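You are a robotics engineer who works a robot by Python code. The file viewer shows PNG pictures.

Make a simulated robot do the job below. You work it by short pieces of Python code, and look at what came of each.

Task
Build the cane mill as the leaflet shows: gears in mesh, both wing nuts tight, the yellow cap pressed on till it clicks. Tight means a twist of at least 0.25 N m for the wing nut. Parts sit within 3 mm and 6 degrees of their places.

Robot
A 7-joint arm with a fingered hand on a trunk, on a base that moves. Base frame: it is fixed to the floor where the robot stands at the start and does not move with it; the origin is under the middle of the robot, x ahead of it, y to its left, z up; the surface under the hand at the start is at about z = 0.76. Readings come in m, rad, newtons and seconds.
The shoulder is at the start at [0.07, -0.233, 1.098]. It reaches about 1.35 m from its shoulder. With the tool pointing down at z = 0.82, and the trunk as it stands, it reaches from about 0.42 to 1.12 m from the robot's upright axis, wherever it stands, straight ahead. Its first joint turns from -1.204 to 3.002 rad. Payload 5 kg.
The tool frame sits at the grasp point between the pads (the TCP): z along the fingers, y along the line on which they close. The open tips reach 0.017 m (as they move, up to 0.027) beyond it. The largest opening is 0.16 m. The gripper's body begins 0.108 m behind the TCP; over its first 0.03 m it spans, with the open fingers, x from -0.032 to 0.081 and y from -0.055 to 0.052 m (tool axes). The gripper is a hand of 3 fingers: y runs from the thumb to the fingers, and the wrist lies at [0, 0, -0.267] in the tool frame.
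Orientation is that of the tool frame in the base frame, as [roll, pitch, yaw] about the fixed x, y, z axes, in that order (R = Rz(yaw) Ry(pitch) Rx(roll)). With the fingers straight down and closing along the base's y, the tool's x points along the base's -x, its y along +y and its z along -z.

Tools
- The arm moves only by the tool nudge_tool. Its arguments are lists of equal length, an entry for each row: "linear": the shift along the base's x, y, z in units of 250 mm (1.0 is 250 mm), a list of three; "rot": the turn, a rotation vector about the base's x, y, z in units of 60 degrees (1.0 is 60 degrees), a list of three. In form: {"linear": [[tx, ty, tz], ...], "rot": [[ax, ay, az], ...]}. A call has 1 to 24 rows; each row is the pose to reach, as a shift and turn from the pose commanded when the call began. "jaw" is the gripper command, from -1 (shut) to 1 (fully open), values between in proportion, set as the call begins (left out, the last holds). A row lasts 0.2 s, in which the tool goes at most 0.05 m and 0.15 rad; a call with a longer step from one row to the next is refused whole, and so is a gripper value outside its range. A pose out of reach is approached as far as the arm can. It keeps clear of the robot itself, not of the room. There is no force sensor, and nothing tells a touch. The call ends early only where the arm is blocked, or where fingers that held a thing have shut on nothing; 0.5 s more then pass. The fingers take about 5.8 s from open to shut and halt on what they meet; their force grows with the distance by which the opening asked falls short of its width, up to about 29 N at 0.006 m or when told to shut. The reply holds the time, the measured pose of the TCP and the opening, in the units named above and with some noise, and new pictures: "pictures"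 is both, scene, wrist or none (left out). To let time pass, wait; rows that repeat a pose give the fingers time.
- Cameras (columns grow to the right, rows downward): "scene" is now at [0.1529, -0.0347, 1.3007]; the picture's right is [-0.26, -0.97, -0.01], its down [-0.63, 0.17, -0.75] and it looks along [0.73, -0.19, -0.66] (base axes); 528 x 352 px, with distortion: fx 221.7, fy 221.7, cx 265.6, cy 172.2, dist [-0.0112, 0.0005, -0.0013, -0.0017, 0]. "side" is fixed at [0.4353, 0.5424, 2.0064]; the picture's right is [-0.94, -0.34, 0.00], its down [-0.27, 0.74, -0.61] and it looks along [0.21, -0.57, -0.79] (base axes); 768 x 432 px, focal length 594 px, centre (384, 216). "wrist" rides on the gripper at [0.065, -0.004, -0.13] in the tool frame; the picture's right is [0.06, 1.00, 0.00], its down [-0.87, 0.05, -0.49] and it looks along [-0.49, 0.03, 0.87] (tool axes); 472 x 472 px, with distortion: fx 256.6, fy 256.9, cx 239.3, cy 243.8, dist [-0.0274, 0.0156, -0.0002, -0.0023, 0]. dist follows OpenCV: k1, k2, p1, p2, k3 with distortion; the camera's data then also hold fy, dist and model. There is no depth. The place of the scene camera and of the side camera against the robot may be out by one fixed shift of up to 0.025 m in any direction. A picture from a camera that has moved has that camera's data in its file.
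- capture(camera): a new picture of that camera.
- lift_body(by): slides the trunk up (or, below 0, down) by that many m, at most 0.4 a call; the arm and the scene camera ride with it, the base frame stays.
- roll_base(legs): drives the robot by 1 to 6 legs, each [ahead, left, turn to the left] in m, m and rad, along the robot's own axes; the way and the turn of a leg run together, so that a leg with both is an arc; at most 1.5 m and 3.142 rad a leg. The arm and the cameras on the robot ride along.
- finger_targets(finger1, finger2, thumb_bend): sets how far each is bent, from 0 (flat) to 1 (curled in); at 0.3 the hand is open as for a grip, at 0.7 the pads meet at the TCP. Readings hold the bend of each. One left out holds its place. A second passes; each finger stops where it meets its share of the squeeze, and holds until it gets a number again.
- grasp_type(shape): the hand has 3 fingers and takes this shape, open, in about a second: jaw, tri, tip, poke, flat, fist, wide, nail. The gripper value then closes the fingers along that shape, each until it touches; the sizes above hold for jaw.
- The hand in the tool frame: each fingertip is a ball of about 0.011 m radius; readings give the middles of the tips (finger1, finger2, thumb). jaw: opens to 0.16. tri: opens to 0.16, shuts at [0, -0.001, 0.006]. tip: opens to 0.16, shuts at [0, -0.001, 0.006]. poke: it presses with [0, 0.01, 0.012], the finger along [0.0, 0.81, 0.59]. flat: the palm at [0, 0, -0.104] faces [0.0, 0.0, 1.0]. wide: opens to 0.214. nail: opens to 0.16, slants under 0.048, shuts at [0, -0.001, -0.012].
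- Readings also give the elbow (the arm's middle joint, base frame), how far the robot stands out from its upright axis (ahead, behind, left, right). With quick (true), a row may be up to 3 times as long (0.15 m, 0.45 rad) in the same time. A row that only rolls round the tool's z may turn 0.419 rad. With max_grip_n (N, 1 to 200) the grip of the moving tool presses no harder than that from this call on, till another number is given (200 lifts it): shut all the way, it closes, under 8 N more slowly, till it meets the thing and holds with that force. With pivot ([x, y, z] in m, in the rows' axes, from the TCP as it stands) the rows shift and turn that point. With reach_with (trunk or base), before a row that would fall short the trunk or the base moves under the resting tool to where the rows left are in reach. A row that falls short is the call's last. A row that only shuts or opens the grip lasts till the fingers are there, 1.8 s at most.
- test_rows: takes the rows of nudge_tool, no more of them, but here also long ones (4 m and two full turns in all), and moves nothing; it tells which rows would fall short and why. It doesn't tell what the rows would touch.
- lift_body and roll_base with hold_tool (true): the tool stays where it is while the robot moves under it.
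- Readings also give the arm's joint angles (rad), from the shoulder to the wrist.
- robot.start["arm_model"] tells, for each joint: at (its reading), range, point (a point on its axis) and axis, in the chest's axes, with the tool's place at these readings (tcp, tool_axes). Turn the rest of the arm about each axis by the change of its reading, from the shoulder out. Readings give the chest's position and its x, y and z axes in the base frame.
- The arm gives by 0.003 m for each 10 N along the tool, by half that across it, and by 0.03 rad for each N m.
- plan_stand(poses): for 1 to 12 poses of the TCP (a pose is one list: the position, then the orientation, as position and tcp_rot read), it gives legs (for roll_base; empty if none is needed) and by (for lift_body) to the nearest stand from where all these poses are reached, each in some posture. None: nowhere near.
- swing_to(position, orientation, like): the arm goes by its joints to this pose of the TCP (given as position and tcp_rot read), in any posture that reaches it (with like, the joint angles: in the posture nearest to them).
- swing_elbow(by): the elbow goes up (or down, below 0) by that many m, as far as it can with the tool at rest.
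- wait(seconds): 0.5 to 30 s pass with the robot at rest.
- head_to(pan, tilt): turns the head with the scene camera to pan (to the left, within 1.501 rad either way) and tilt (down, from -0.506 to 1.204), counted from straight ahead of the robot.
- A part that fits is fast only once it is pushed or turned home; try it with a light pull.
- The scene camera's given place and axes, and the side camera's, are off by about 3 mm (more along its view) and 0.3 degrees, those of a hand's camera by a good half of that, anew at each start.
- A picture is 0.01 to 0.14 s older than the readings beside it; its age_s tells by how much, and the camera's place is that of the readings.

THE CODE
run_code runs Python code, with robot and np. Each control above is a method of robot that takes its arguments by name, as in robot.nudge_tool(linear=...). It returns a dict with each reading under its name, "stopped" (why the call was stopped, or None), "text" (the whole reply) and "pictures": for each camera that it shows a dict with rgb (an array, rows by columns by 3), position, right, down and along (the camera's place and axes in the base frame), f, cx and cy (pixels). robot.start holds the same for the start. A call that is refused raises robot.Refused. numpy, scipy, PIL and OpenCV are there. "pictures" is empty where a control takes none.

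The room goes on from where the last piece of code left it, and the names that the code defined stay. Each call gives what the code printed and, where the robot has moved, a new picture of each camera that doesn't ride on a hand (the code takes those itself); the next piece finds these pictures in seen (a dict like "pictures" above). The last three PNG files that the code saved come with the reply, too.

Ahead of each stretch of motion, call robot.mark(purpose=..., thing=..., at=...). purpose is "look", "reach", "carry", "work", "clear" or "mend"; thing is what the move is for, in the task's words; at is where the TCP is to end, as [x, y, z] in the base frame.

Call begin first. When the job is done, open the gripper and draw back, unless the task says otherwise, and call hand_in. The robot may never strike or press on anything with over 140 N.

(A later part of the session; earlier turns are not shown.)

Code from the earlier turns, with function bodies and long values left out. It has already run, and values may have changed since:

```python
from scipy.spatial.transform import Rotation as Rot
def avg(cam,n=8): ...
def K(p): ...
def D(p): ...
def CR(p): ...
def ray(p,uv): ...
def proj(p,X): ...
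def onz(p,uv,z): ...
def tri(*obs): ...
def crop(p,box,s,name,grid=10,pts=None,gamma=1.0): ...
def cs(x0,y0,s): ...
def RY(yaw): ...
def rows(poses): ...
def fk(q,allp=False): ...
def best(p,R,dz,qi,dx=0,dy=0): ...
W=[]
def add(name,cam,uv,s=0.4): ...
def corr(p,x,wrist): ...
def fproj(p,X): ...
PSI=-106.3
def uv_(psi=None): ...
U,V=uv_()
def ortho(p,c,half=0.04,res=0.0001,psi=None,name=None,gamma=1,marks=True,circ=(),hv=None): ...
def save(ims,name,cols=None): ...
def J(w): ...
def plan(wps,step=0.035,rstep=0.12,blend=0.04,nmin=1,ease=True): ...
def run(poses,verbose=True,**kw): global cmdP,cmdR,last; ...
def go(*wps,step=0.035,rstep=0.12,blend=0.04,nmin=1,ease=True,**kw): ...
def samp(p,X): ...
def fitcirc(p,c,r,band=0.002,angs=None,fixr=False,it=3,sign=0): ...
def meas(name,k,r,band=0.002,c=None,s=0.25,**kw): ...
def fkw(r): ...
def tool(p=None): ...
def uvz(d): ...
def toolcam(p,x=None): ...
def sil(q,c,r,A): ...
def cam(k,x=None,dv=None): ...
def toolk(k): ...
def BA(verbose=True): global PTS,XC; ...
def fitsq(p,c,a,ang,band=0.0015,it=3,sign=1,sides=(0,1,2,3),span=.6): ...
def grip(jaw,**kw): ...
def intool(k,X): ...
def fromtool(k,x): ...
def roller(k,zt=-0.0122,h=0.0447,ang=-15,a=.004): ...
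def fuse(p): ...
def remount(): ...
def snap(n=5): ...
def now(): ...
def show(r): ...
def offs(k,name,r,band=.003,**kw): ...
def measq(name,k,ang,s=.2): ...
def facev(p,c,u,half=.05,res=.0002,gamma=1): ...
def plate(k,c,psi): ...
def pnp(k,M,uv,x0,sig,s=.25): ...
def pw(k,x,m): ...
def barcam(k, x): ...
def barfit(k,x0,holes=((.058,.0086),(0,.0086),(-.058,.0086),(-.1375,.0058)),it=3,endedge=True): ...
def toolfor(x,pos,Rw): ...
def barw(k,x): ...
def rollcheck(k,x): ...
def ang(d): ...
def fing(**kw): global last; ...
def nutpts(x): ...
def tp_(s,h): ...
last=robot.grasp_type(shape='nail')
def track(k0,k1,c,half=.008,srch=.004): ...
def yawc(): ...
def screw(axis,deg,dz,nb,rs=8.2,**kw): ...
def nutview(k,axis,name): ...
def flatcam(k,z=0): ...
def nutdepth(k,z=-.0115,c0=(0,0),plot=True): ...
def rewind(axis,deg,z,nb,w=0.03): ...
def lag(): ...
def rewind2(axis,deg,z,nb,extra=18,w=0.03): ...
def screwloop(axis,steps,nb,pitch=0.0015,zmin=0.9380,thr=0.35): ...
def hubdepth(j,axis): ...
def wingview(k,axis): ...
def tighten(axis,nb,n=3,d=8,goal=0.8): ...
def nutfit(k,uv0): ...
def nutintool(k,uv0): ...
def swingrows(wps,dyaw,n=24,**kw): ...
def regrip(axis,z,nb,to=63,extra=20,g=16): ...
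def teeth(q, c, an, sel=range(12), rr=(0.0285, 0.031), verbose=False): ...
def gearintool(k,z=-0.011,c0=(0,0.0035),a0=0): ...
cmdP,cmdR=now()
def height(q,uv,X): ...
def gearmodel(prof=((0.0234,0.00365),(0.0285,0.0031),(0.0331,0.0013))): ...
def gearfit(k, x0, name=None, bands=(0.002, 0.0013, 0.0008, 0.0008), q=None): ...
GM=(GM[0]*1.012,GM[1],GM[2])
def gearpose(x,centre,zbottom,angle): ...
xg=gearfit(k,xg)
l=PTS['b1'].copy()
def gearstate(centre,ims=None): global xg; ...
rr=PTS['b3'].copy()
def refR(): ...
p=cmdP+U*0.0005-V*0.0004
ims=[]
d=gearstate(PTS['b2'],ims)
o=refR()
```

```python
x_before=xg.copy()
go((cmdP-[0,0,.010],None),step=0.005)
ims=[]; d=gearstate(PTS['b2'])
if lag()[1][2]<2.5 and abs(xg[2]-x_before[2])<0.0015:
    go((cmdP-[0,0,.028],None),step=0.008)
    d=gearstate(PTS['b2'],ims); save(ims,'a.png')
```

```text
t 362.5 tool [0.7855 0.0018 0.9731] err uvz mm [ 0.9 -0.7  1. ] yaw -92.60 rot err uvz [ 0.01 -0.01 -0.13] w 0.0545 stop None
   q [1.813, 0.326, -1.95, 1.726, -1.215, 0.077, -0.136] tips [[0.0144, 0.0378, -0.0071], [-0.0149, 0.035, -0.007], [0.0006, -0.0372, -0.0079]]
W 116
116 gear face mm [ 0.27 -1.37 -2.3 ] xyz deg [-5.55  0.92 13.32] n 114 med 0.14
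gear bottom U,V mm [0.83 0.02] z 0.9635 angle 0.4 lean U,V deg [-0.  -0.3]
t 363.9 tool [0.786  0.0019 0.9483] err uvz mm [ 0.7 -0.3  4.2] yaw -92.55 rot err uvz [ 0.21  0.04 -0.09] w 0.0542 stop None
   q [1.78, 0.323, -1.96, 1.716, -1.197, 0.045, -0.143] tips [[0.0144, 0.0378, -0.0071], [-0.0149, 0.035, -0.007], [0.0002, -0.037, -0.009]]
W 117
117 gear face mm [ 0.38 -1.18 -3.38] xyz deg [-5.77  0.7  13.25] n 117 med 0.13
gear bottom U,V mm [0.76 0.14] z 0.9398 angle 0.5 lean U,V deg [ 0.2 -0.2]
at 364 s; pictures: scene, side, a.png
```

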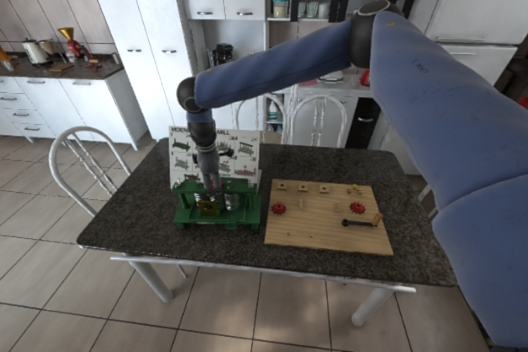

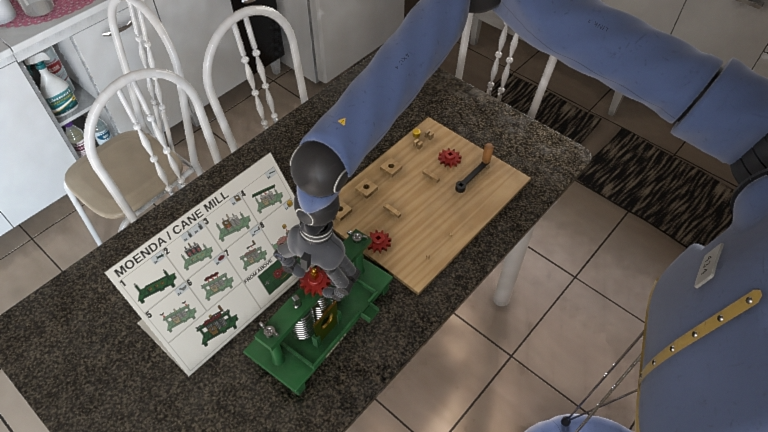

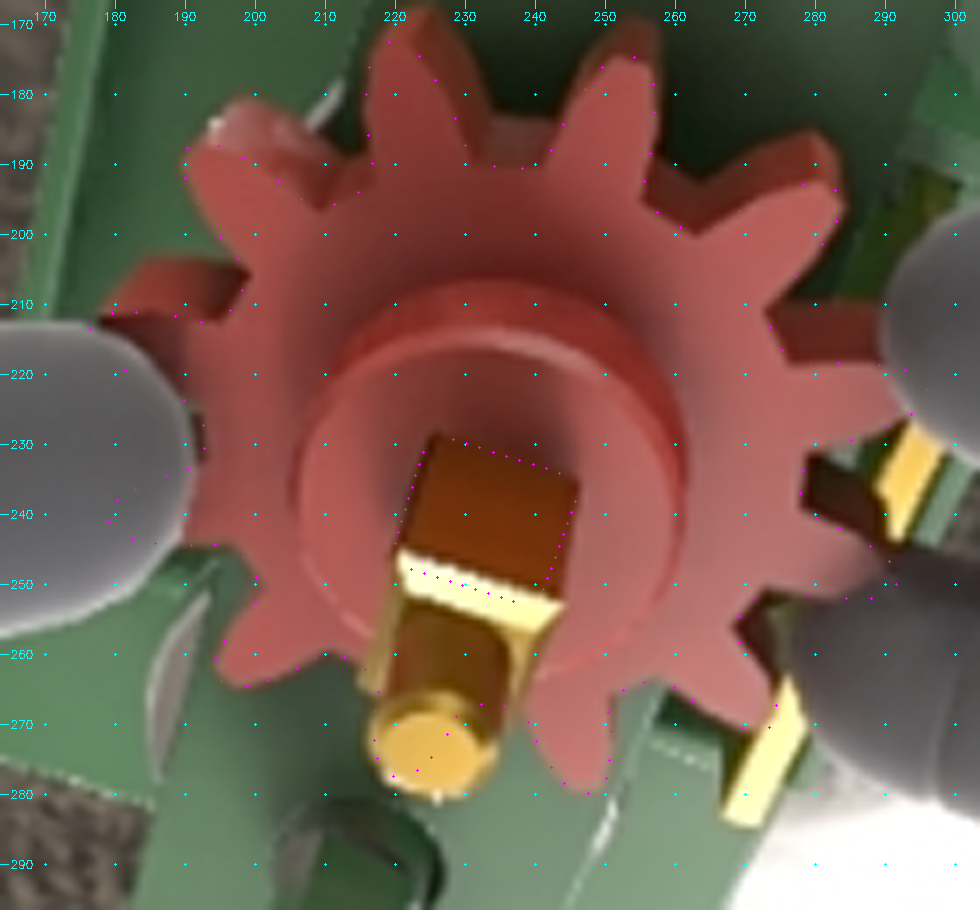

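```python
robot.mark(purpose='clear',thing='middle gear',at=[0.786,0.002,0.992])
p=cmdP.copy(); run([(p+[0,0,d],cmdR) for d in (.003,.007,.012,.020,.033,.044,.048)],jaw=J(0.067))
snap(8); kA=len(W)-1; q=cam(kA)
m=PTS['b2'].copy(); m[2]=0.951
a=ortho(q,m+U*0.01,.095,.0001,gamma=.7,hv=.045)
g=np.array([0.7434,-0.2447,0.792]); Rg=RY(PSI-14+15)
robot.mark(purpose='reach',thing='left gear',at=[g[0],g[1],0.779])
go((PTS['b2']*[1,1,0]+U*0.21+[0,0,1.0],Rg),((g[0],g[1],0.90),None),((g[0],g[1],0.815),None),step=0.042,blend=0.05)
snap(6); k=len(W)-1; q=cam(k)
print(fitsq(q,g,0.0058,-14,0.002,sign=1))
save([a],'a.png'); save([crop(W[k],(100,120,380,320),5,None,gamma=.8,grid=20,pts=fproj(q,[g]))],'b.png')
```

```text
t 365.6 tool [0.7864 0.0034 0.9931] err uvz mm [-0.9 -0.3  1. ] yaw -92.51 rot err uvz [ 0.04 -0.02 -0.04] w 0.0663 stop None
   q [1.84, 0.326, -1.939, 1.731, -1.229, 0.103, -0.133] tips [[0.0147, 0.0443, 0.002], [-0.0153, 0.044, 0.0023], [-0.0003, -0.0452, 0.0013]]
W 118
t 368.5 tool [ 0.7424 -0.2447  0.8173] err uvz mm [ 0.3 -1.   2.3] yaw -105.32 rot err uvz [-0.11  0.03 -0.02] w 0.0663 stop None
   q [1.702, 0.663, -2.135, 1.784, -1.079, 0.0, -0.211] tips [[0.0147, 0.0443, 0.002], [-0.0153, 0.044, 0.0023], [-0.0003, -0.0452, 0.0013]]
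W 119
(array([ 0.7438, -0.2455,  0.792 ]), np.float64(0.005768039798516589), np.float64(-13.015916668810723), np.float64(0.046249896568619636))
at 368 s; pictures: scene, side, a.png, b.png
```

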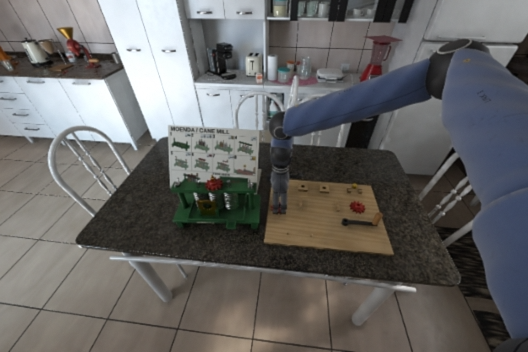

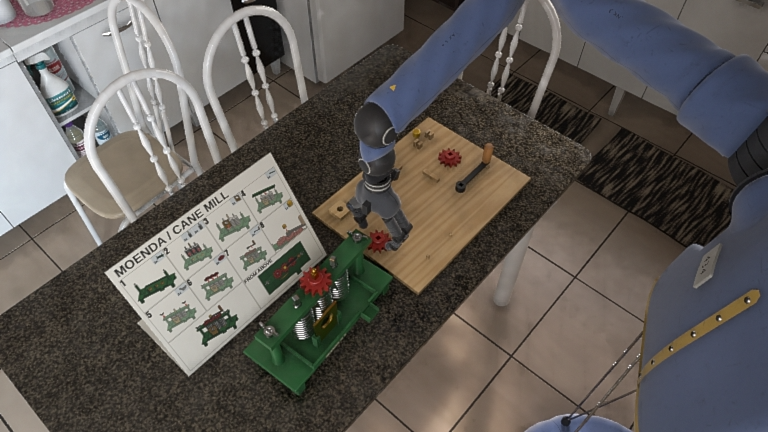

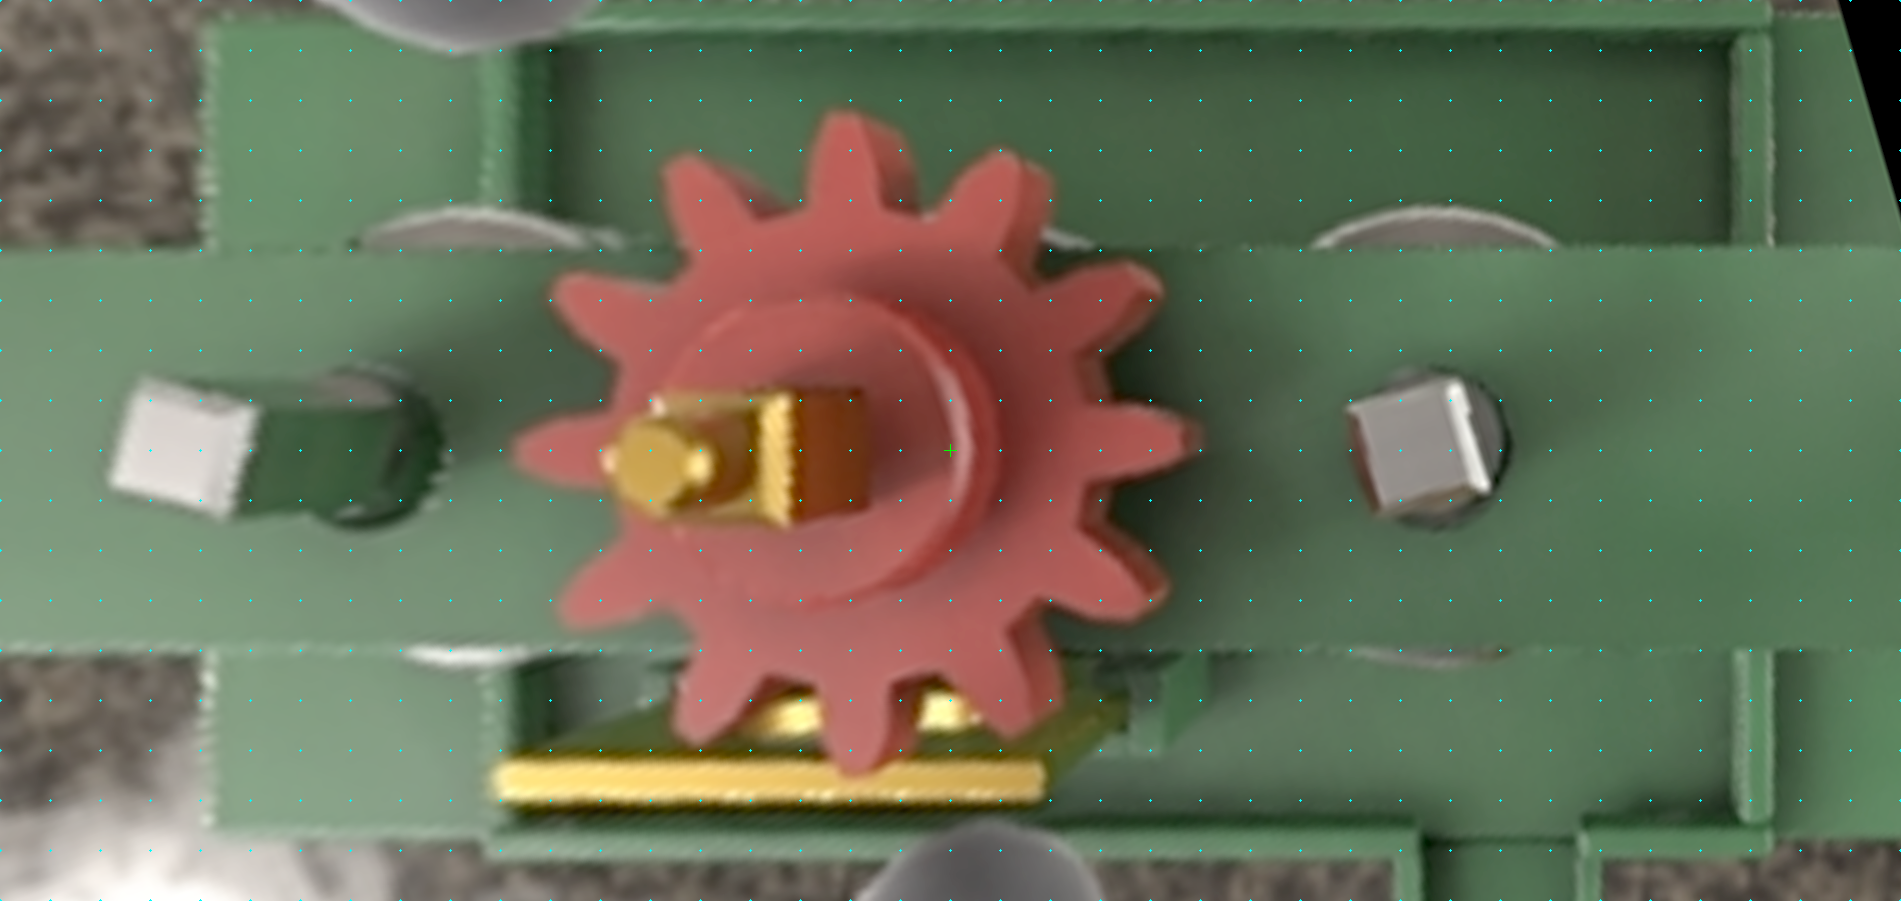

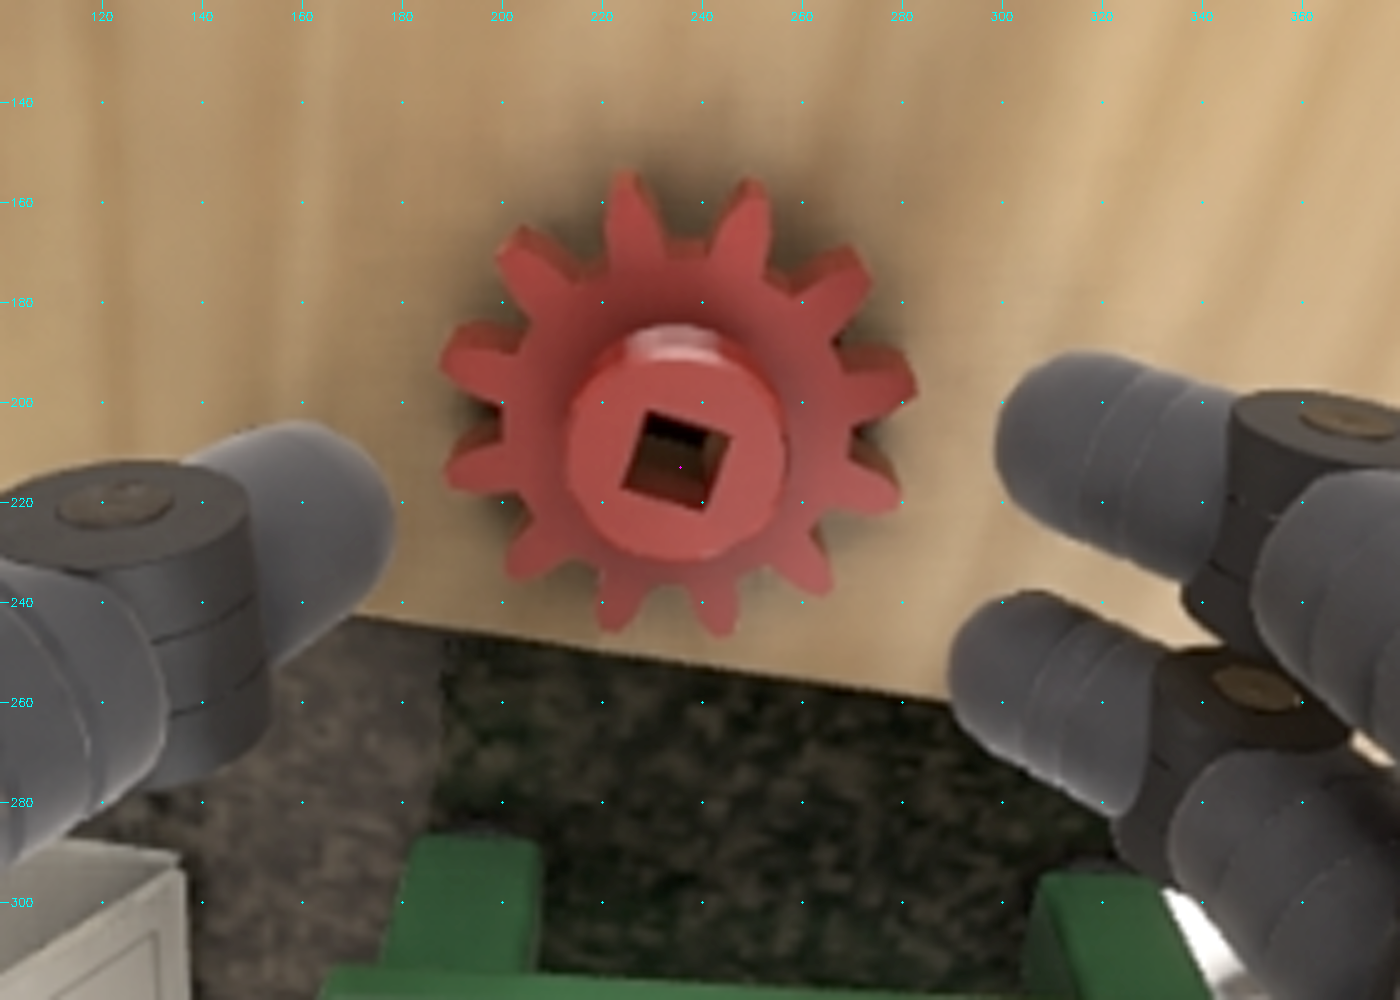

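```python
def pickgear(g,an,thing,at):
    global xg
    Rg=RY(PSI+an+14.7); pg=g.copy(); pg[2]=0.786
    go((pg,Rg),step=0.012,nmin=4,jaw=J(0.0608))
    snap(3); k=len(W)-1; x=gearfit(k,[0,0,0.0044,0,0,np.radians(14.7)])
    if last['stopped'] or np.abs(x[:2]).max()>0.003: print('off'); return False
    p=cmdP+Rg.apply([x[0],x[1]+0.0003,0])*0.5; p[2]=0.7758
    go((p,None),step=0.005,nmin=3,jaw=J(0.0575))
    grip(-1,max_grip_n=15)
    snap(3); ims=[]; x=gearfit(len(W)-1,[0,-0.0005,-0.0026,0,0,np.radians(14)],ims)
    if last['stopped'] or not 0.054<last['grip_width']<0.060: print('odd'); save(ims,'a.png'); return False
    robot.mark(purpose='carry',thing=thing,at=at)
    p=cmdP.copy(); run([(p+[0,0,d],cmdR) for d in (.000,.002,.005,.009,.015,.023,.033,.040)])
    snap(5); xg=gearfit(len(W)-1,[0,-0.002,-0.0015,-0.08,0,np.radians(14)],ims,bands=(.003,.002,.0013,.0008,.0008)); save(ims,'a.png'); return True
pickgear(np.array([0.7437,-0.2452,0.792]),-13.3,'left gear',[0.803,0.058,0.948])
```

```text
t 369.7 tool [ 0.7429 -0.2441  0.7866] err uvz mm [-0.8 -1.1  0.6] yaw -105.31 rot err uvz [-0.19  0.09 -0.41] w 0.0607 stop None
   q [1.658, 0.654, -2.138, 1.754, -1.052, -0.024, -0.23] tips [[0.0144, 0.0407, -0.001], [-0.0145, 0.0406, -0.0019], [-0.0001, -0.0422, -0.0037]]
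W 120
120 gear face mm [-0.53 -1.18  4.32] xyz deg [ 0.03 -0.05 14.7 ] n 148 med 0.13
t 371.0 tool [ 0.7441 -0.2444  0.781 ] err uvz mm [-0.6 -0.3  5.2] yaw -104.81 rot err uvz [-0.28  0.19  0.09] w 0.0581 stop None
   q [1.648, 0.651, -2.14, 1.738, -1.045, -0.023, -0.248] tips [[0.0148, 0.0382, -0.0035], [-0.0148, 0.0386, -0.0025], [-0.0002, -0.0382, -0.0051]]
t 371.7 tool [ 0.745  -0.2447  0.7799] err uvz mm [-0.6  0.7  4.1] yaw -104.84 rot err uvz [-0.12  0.19  0.06] w 0.0572 stop None
   q [1.646, 0.651, -2.14, 1.74, -1.044, -0.028, -0.246] tips [[0.0148, 0.0382, -0.0035], [-0.0148, 0.0374, -0.0041], [-0.0002, -0.0382, -0.0051]]
W 121
121 gear face mm [-0.52  0.05 -2.29] xyz deg [ 0.05  0.09 14.58] n 140 med 0.13
t 373.7 tool [ 0.743  -0.2441  0.8157] err uvz mm [-0.6 -1.4 -0.1] yaw -104.84 rot err uvz [-0.15  0.17  0.06] w 0.0559 stop None
   q [1.7, 0.663, -2.135, 1.78, -1.075, 0.0, -0.223] tips [[0.0152, 0.0361, -0.005], [-0.0148, 0.0351, -0.0044], [-0.0002, -0.037, -0.0076]]
W 122
122 gear face mm [-0.71 -2.49 -0.3 ] xyz deg [-5.37 -0.04 14.49] n 137 med 0.15
at 374 s; pictures: scene, side, a.png
```

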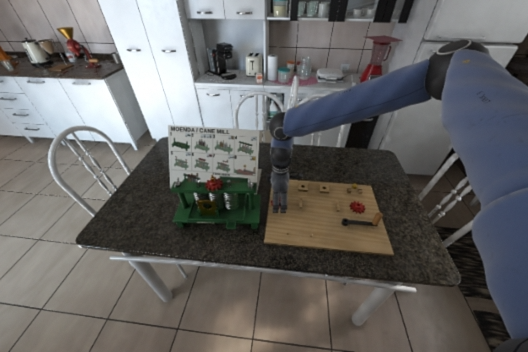

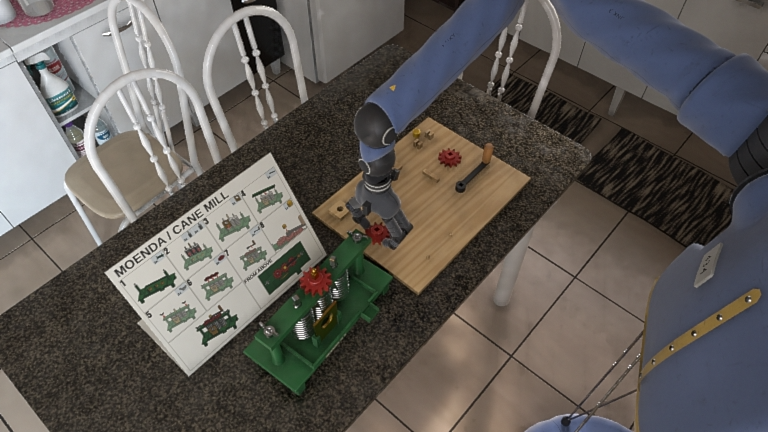

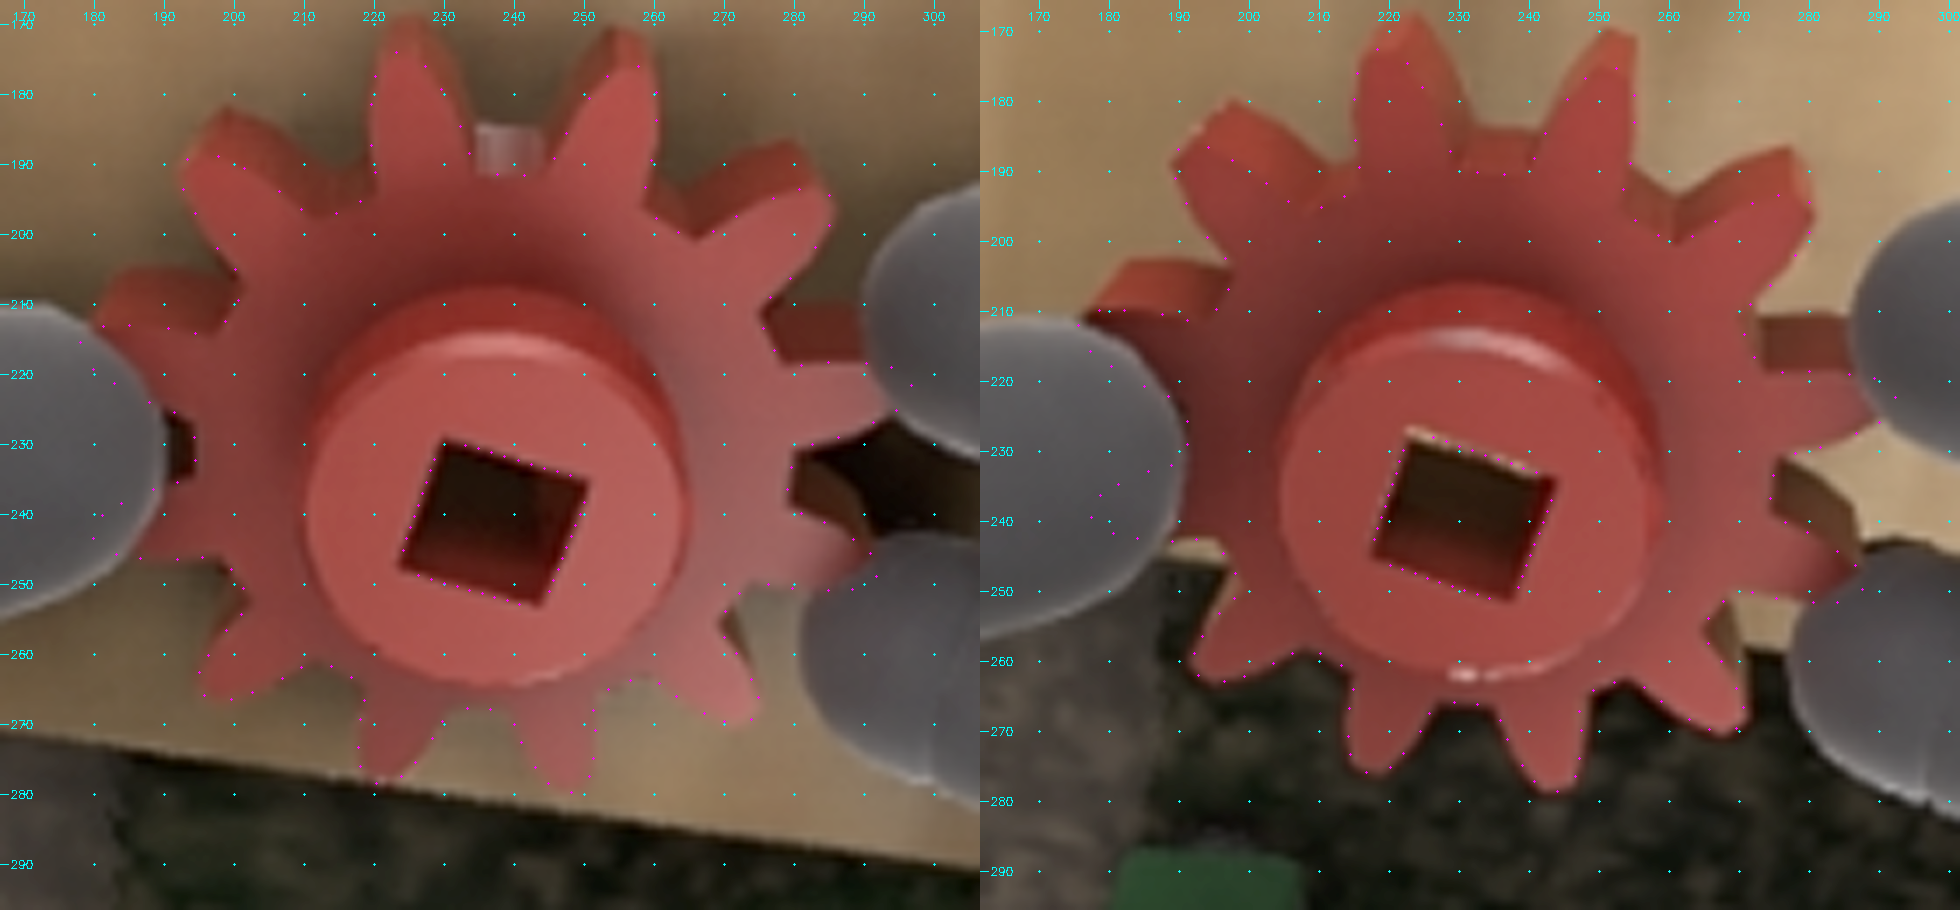

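```python
def worldgear(k,c,an,ims=None,z=0.951):
    P_,R_=toolk(k); x0=np.r_[R_.inv().apply(np.array([c[0],c[1],z])-P_),(R_.inv()*RY(PSI+an)).as_rotvec()]
    x=gearfit(k,x0,ims); Rw=R_*Rot.from_rotvec(x[3:]); X=P_+R_.apply(x[:3]); ax=Rw.apply([1,0,0]); up=Rw.apply([0,0,-1])
    Xz=onz(cam(k),fproj(cam(k),[X])[0],z)
    print('  world: off',(uvz(X-[c[0],c[1],z])*1e3).round(2),'at z',(uvz(Xz-[c[0],c[1],z])[:2]*1e3).round(2),'angle %.1f'%np.degrees(np.arctan2(ax@V,ax@U)),'lean',np.degrees(uvz(up)[:2]).round(1))
    return Xz-[c[0],c[1],z]
o=worldgear(118,PTS['b2'],1); q=cam(118)
print('left',uvz(fitsq(q,l,0.005,-15,0.001,sign=-1)[0]-l)*1e3,fitsq(q,l,0.005,-15,0.001,sign=-1)[1:])
print('right',uvz(fitsq(q,rr,0.0055,16,0.001,sign=-1)[0]-rr)*1e3,fitsq(q,rr,0.0055,16,0.001,sign=-1)[1:])
p1,R1=gearpose(xg,PTS['b1'],0.967,-15.5)
def at(u,z): 
    p=p1+U*u; p[2]=z; return p
go((cmdP*[1,1,0]+[0,0,0.93],R1),(at(.24,1.015),None),(at(0,1.015),None),(p1,None),step=0.032,blend=0.025)
ims=[]; d=gearstate(PTS['b1'],ims); o=worldgear(len(W)-1,PTS['b2'],1,ims); print('rel',uvz(d-o)[:2]*1e3); save(ims,'a.png')
```

```text
118 gear face mm [ 1.84  3.29 41.3 ] xyz deg [-5.37  0.66 12.79] n 149 med 0.13
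  world: off [0.05 0.37 0.65] at z [-0.2   0.36] angle 1.0 lean [ 0.3 -0.4]
left [-0.2454  0.8067  0.    ] (np.float64(0.005344228457272799), np.float64(-14.085001220810103), np.float64(0.13413889910485371))
right [-0.4145  0.9156  0.    ] (np.float64(0.005115472902309023), np.float64(14.421058019415241), np.float64(0.09524594562350863))
t 377.7 tool [0.8001 0.0575 0.9771] err uvz mm [ 0.6 -0.3 -1.4] yaw -107.28 rot err uvz [-0.27 -0.1   0.03] w 0.0559 stop None
   q [1.85, 0.185, -2.004, 1.614, -1.197, 0.164, 0.145] tips [[0.0148, 0.036, -0.0061], [-0.016, 0.036, -0.0054], [0.0003, -0.0366, -0.0078]]
W 123
123 gear face mm [-0.62 -1.83 -0.78] xyz deg [-4.95  0.19 14.45] n 137 med 0.15
gear bottom U,V mm [ 0.76 -0.92] z 0.9660 angle -15.4 lean U,V deg [-0.3 -0.1]
123 gear face mm [57.39 -2.4  24.92] xyz deg [-7.81  1.66 -1.9 ] n 138 med 0.23
  world: off [0.83 0.85 1.6 ] at z [0.76 0.98] angle 1.0 lean [-1.8  2.7]
rel [ 0.     -1.8972]
at 378 s; pictures: scene, side, a.png
```

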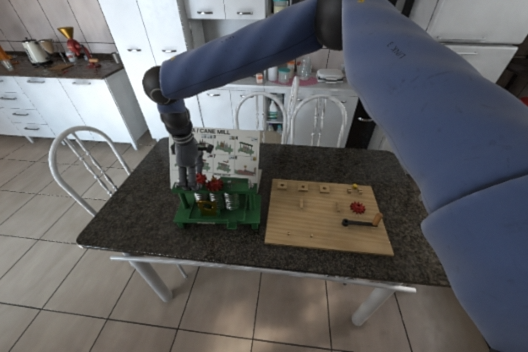

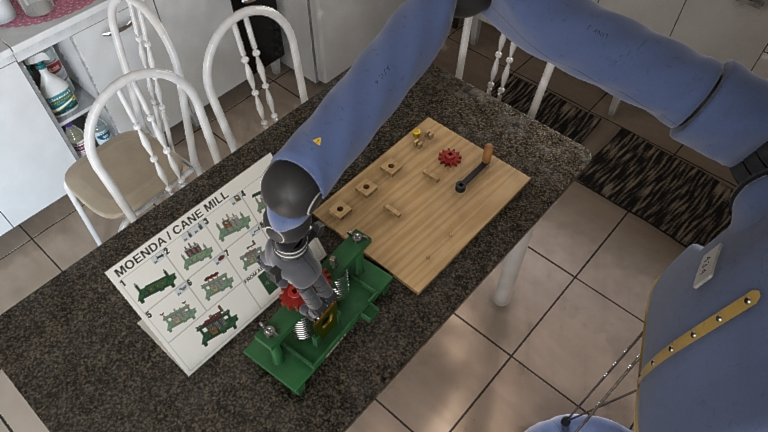

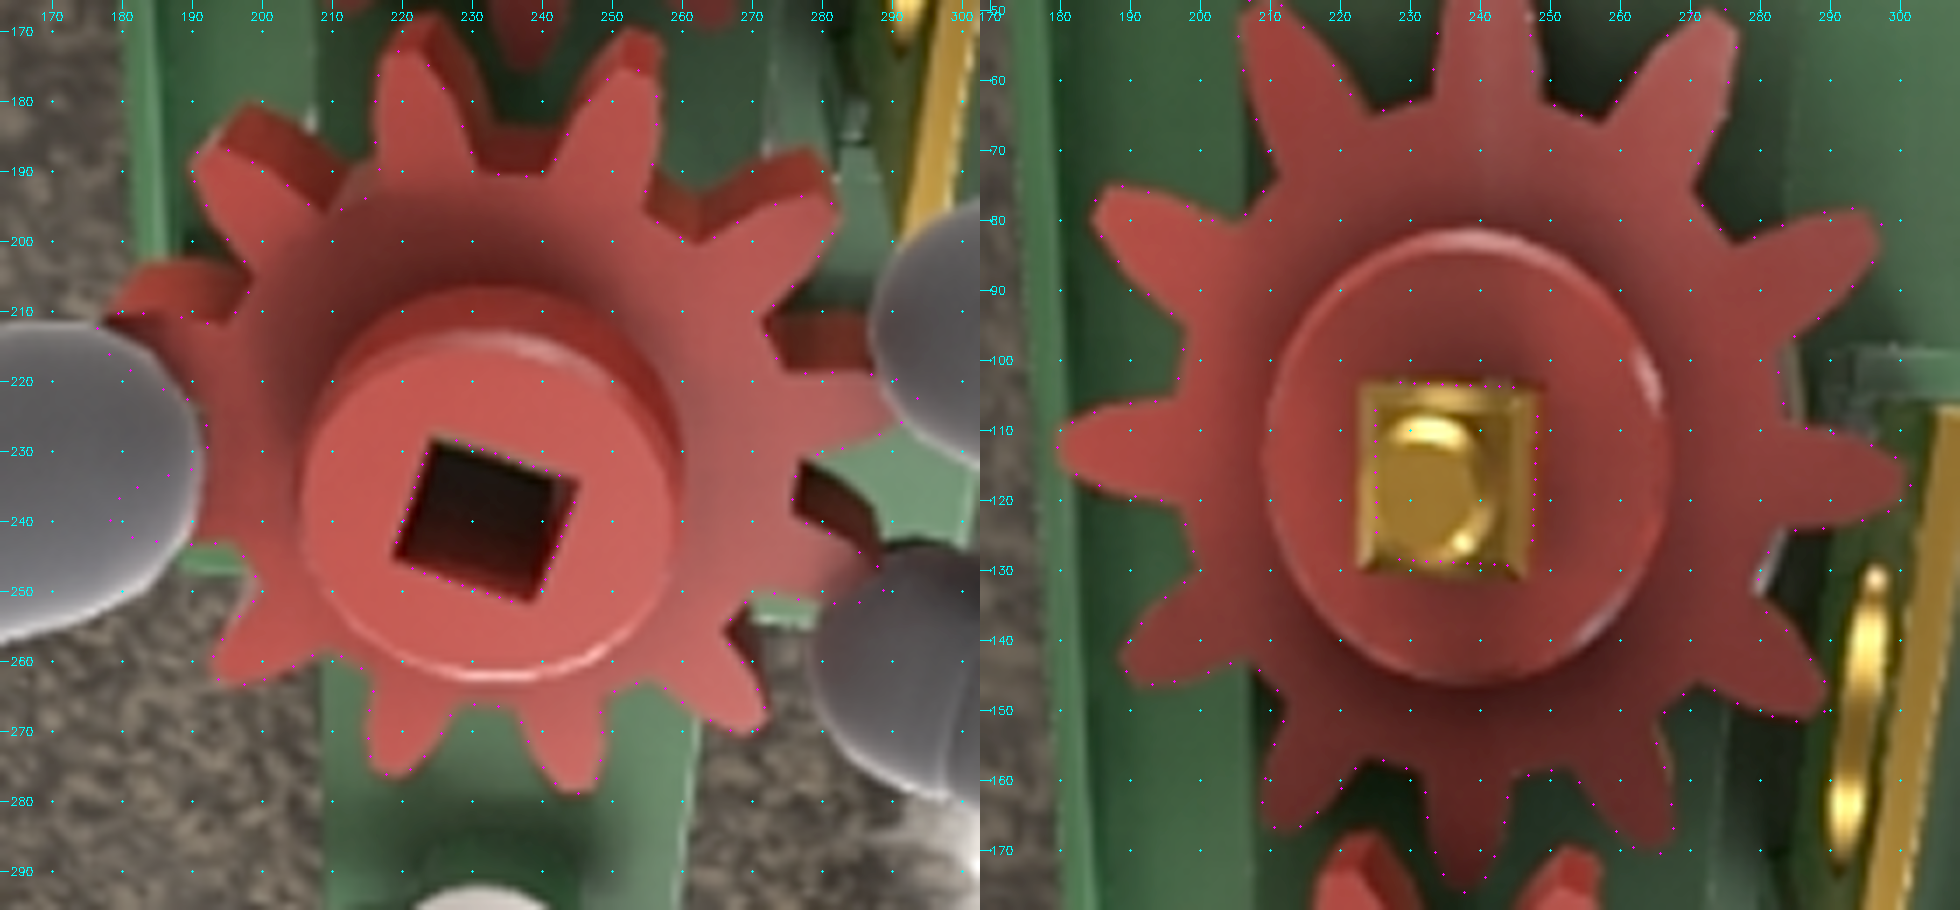

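```python
GMfull=GM; GMteeth=tuple(a[GM[2]==0] for a in GM)
def midref(k=None,ims=None,an=1):
    global GM
    GM=GMteeth
    try: return worldgear(len(W)-1 if k is None else k,PTS['b2'],an,ims)
    finally: GM=GMfull
print(uvz(midref(118))*1e3); o=midref(); rel=d-o; print('rel',uvz(rel)[:2]*1e3)
c,r,e,n=fitcirc(cam(-1),PTS['sL'],0.0105,0.002,sign=-1); print('left nut',uvz(c-PTS['sL'])*1e3,r,e,n)
p=cmdP-rel*[1,1,0]+V*0.0002; p[2]-=0.0012
go((p,Rot.from_rotvec([0,0,np.radians(0.4)])*cmdR),step=0.002,nmin=2)
ims=[]; d=gearstate(PTS['b1'],ims); o=midref(); print('rel',uvz(d-o)[:2]*1e3); save(ims,'a.png')
```

```text
118 gear face mm [ 1.87  3.27 41.15] xyz deg [-5.63  0.93 12.76] n 127 med 0.11
  world: off [0.09 0.39 0.8 ] at z [-0.22  0.36] angle 1.0 lean [-0.1 -0.3]
[-0.222   0.3644  0.    ]
123 gear face mm [57.44 -2.25 25.65] xyz deg [-4.18 -0.54 -1.87] n 106 med 0.11
  world: off [0.89 0.76 0.86] at z [0.85 0.83] angle 0.9 lean [ 0.4 -0.9]
rel [-0.0868 -1.7448]
left nut [-1.6036  0.821   0.    ] 0.010765452114124968 0.06947504578722584 65
t 378.3 tool [0.8006 0.0576 0.9773] err uvz mm [ 0.2 -1.8 -0. ] yaw -107.21 rot err uvz [-0.28 -0.06 -0.3 ] w 0.0559 stop None
   q [1.85, 0.185, -2.004, 1.609, -1.196, 0.166, 0.141] tips [[0.0148, 0.036, -0.0061], [-0.016, 0.036, -0.0054], [0.0003, -0.0366, -0.0078]]
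W 124
124 gear face mm [-0.62 -1.84 -0.76] xyz deg [-4.94  0.15 14.46] n 137 med 0.16
gear bottom U,V mm [ 0.43 -0.51] z 0.9662 angle -15.4 lean U,V deg [-0.3 -0.1]
124 gear face mm [57.77  0.08 23.55] xyz deg [-5.3   1.97 -1.82] n 76 med 0.2
  world: off [ 0.84 -1.28  2.9 ] at z [ 0.71 -1.08] angle 0.9 lean [-2.1  0.2]
rel [-0.2853  0.5764]
at 378 s; pictures: scene, side, a.png
```

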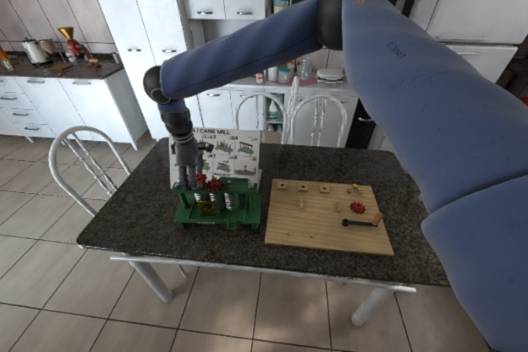

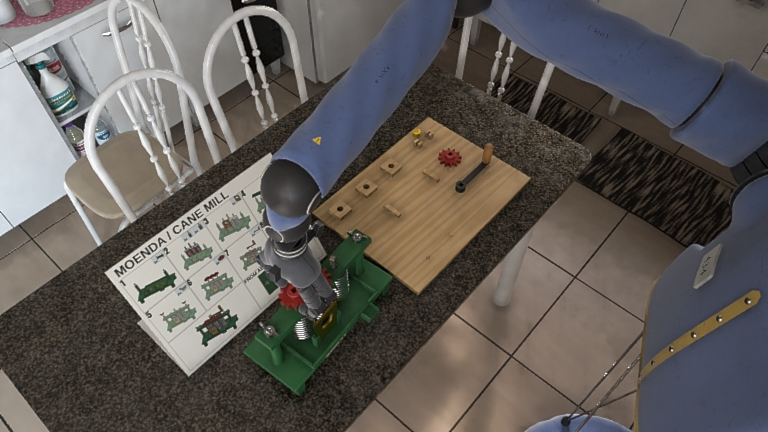

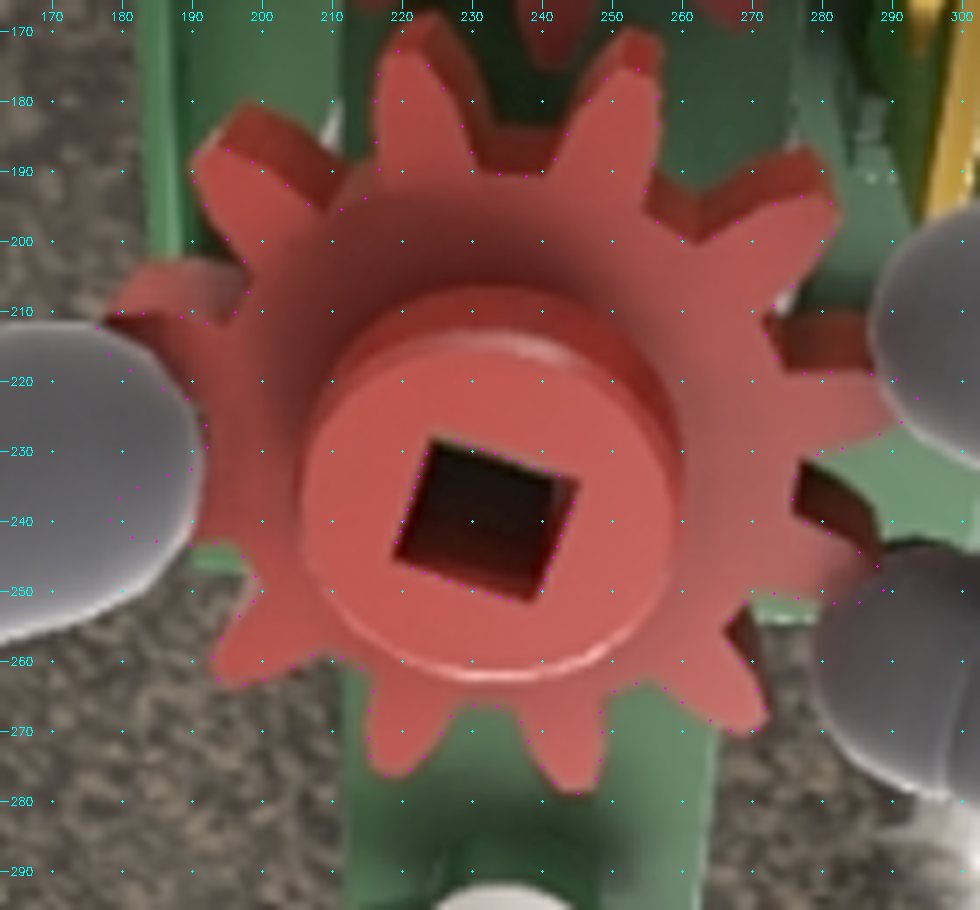

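```python
p=cmdP+U*0.0001-V*0.0002
run([(p+[0,0,-d],cmdR) for d in (0.002,0.004,0.006,0.008,0.010,0.012)])
ims=[]; d=gearstate(PTS['b1'],ims); o=midref(); print('rel',uvz(d-o)[:2]*1e3); save(ims+[crop(W[-1],(212,220,252,260),20,None,gamma=.45)],'a.png')
```

```text
t 379.8 tool [0.8015 0.0579 0.9656] err uvz mm [-0.4 -0.8  0.4] yaw -107.25 rot err uvz [-0.26 -0.05 -0.34] w 0.0559 stop None
   q [1.841, 0.18, -2.018, 1.606, -1.18, 0.159, 0.143] tips [[0.0145, 0.0369, -0.0058], [-0.016, 0.036, -0.0054], [0.0005, -0.0365, -0.0081]]
W 125
125 gear face mm [-0.58 -1.58 -0.94] xyz deg [-4.57 -0.22 14.46] n 136 med 0.14
gear bottom U,V mm [-0.09  0.15] z 0.9547 angle -15.4 lean U,V deg [ 0.1 -0.5]
125 gear face mm [58.53 -1.17 12.99] xyz deg [-4.96  1.79 -1.74] n 84 med 0.2
  world: off [ 1.11 -0.18  1.88] at z [ 1.04 -0.04] angle 0.8 lean [-1.9 -0.1]
rel [-1.1242  0.1852]
at 380 s; pictures: scene, side, a.png
```

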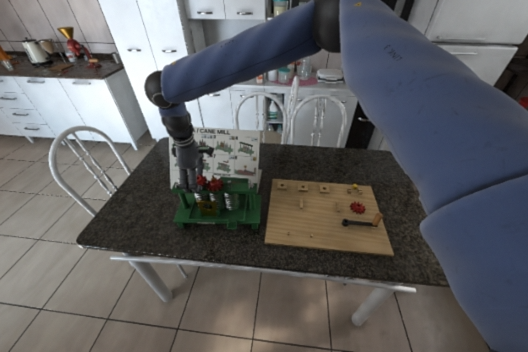

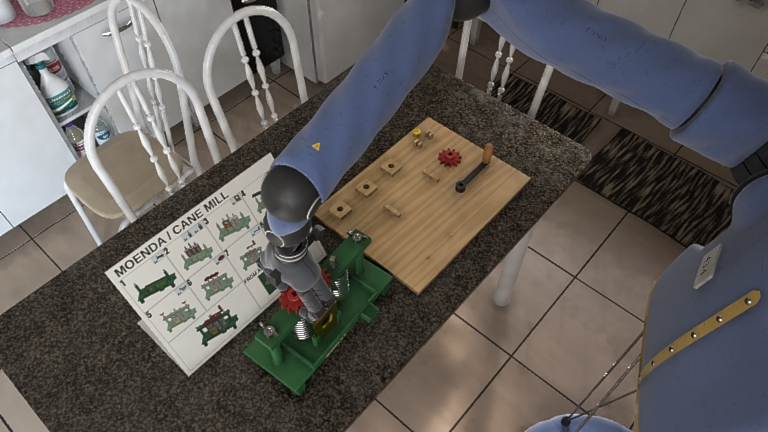

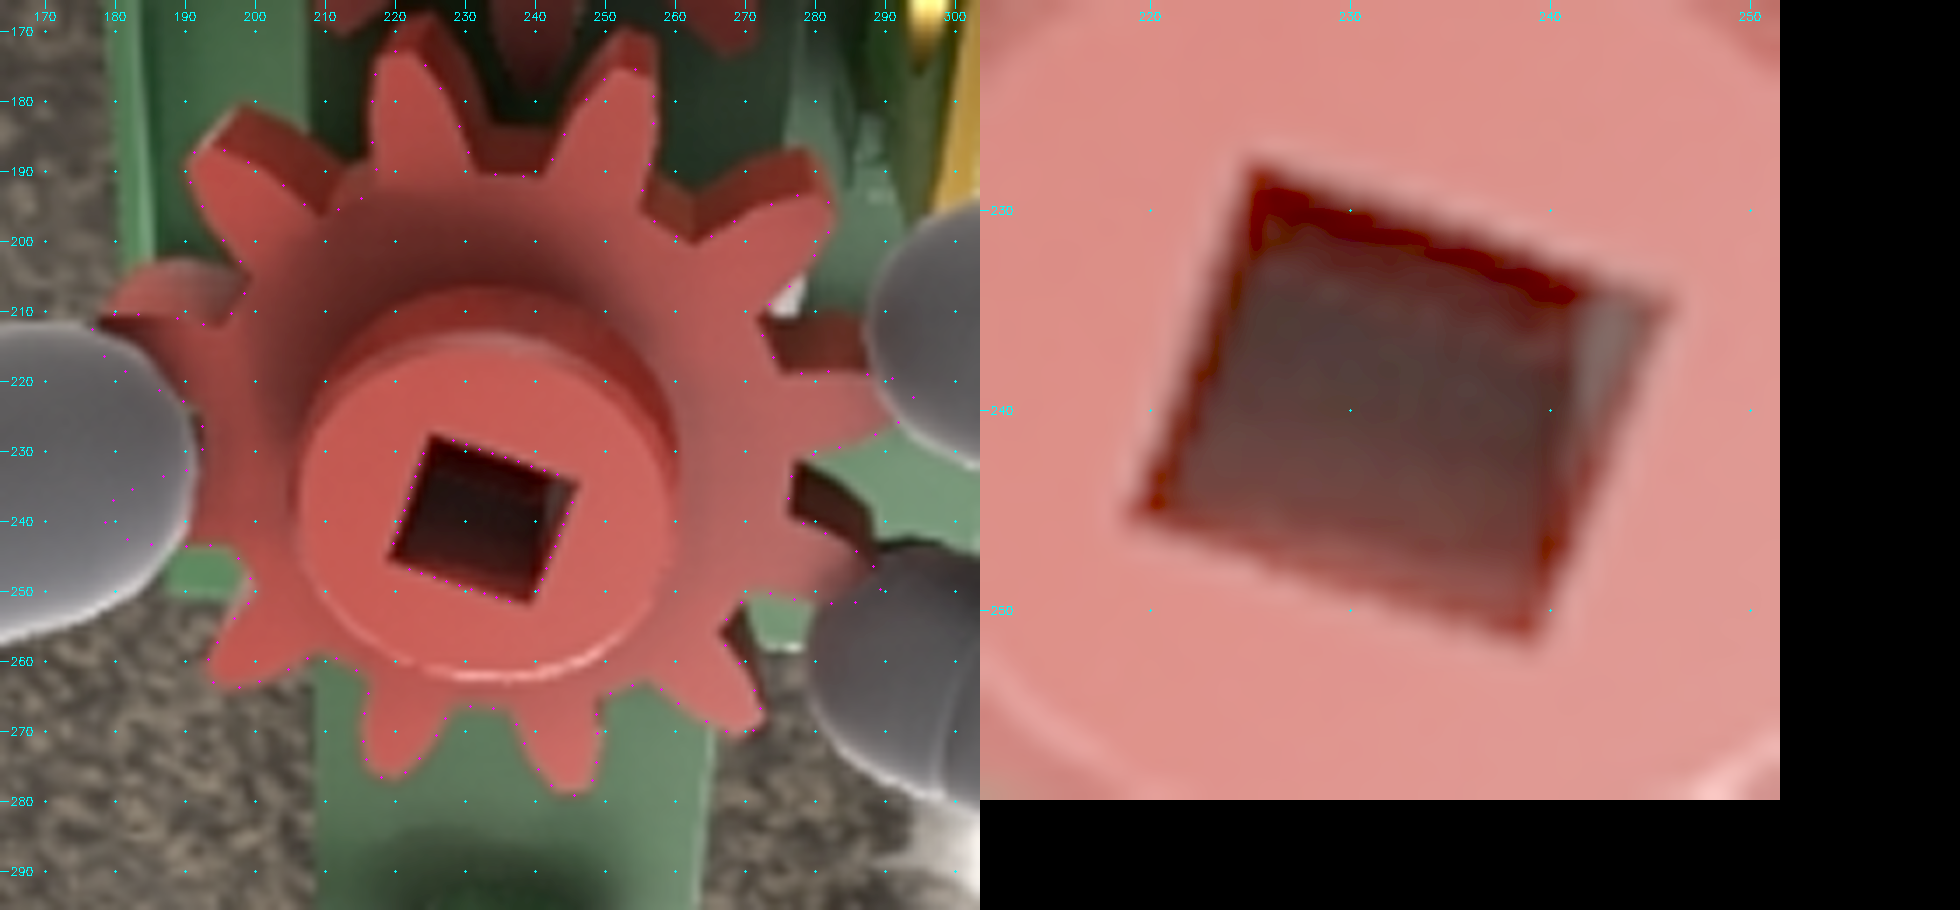

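```python
p=cmdP.copy()
run([(p+[0,0,-d],cmdR) for d in (0.002,0.0045,0.007,0.010,0.013,0.016,0.018)])
ims=[]; d=gearstate(PTS['b1'],ims); o=midref(); print('rel',uvz(d-o)[:2]*1e3)
save(ims+[ortho(cam(-1),m-U*0.029,.04,.00009,gamma=.7)],'a.png')
```

```text
t 381.4 tool [0.802  0.0568 0.9502] err uvz mm [0.5 0.  3. ] yaw -107.25 rot err uvz [-0.21 -0.03 -0.35] w 0.0558 stop None
   q [1.822, 0.178, -2.025, 1.599, -1.171, 0.141, 0.14] tips [[0.0145, 0.0369, -0.0058], [-0.016, 0.036, -0.0054], [0.0005, -0.0365, -0.0081]]
W 126
126 gear face mm [-0.45 -1.53 -1.77] xyz deg [-5.01 -0.14 14.5 ] n 126 med 0.13
gear bottom U,V mm [0.95 0.69] z 0.9401 angle -15.5 lean U,V deg [ 0.1 -0.1]
126 gear face mm [58.26 -2.31 -1.66] xyz deg [-4.95 -0.03 -1.89] n 101 med 0.16
  world: off [1.7  0.41 1.19] at z [1.64 0.5 ] angle 0.9 lean [-0.1 -0.2]
rel [-0.6937  0.1858]
at 381 s; pictures: scene, side, a.png
```

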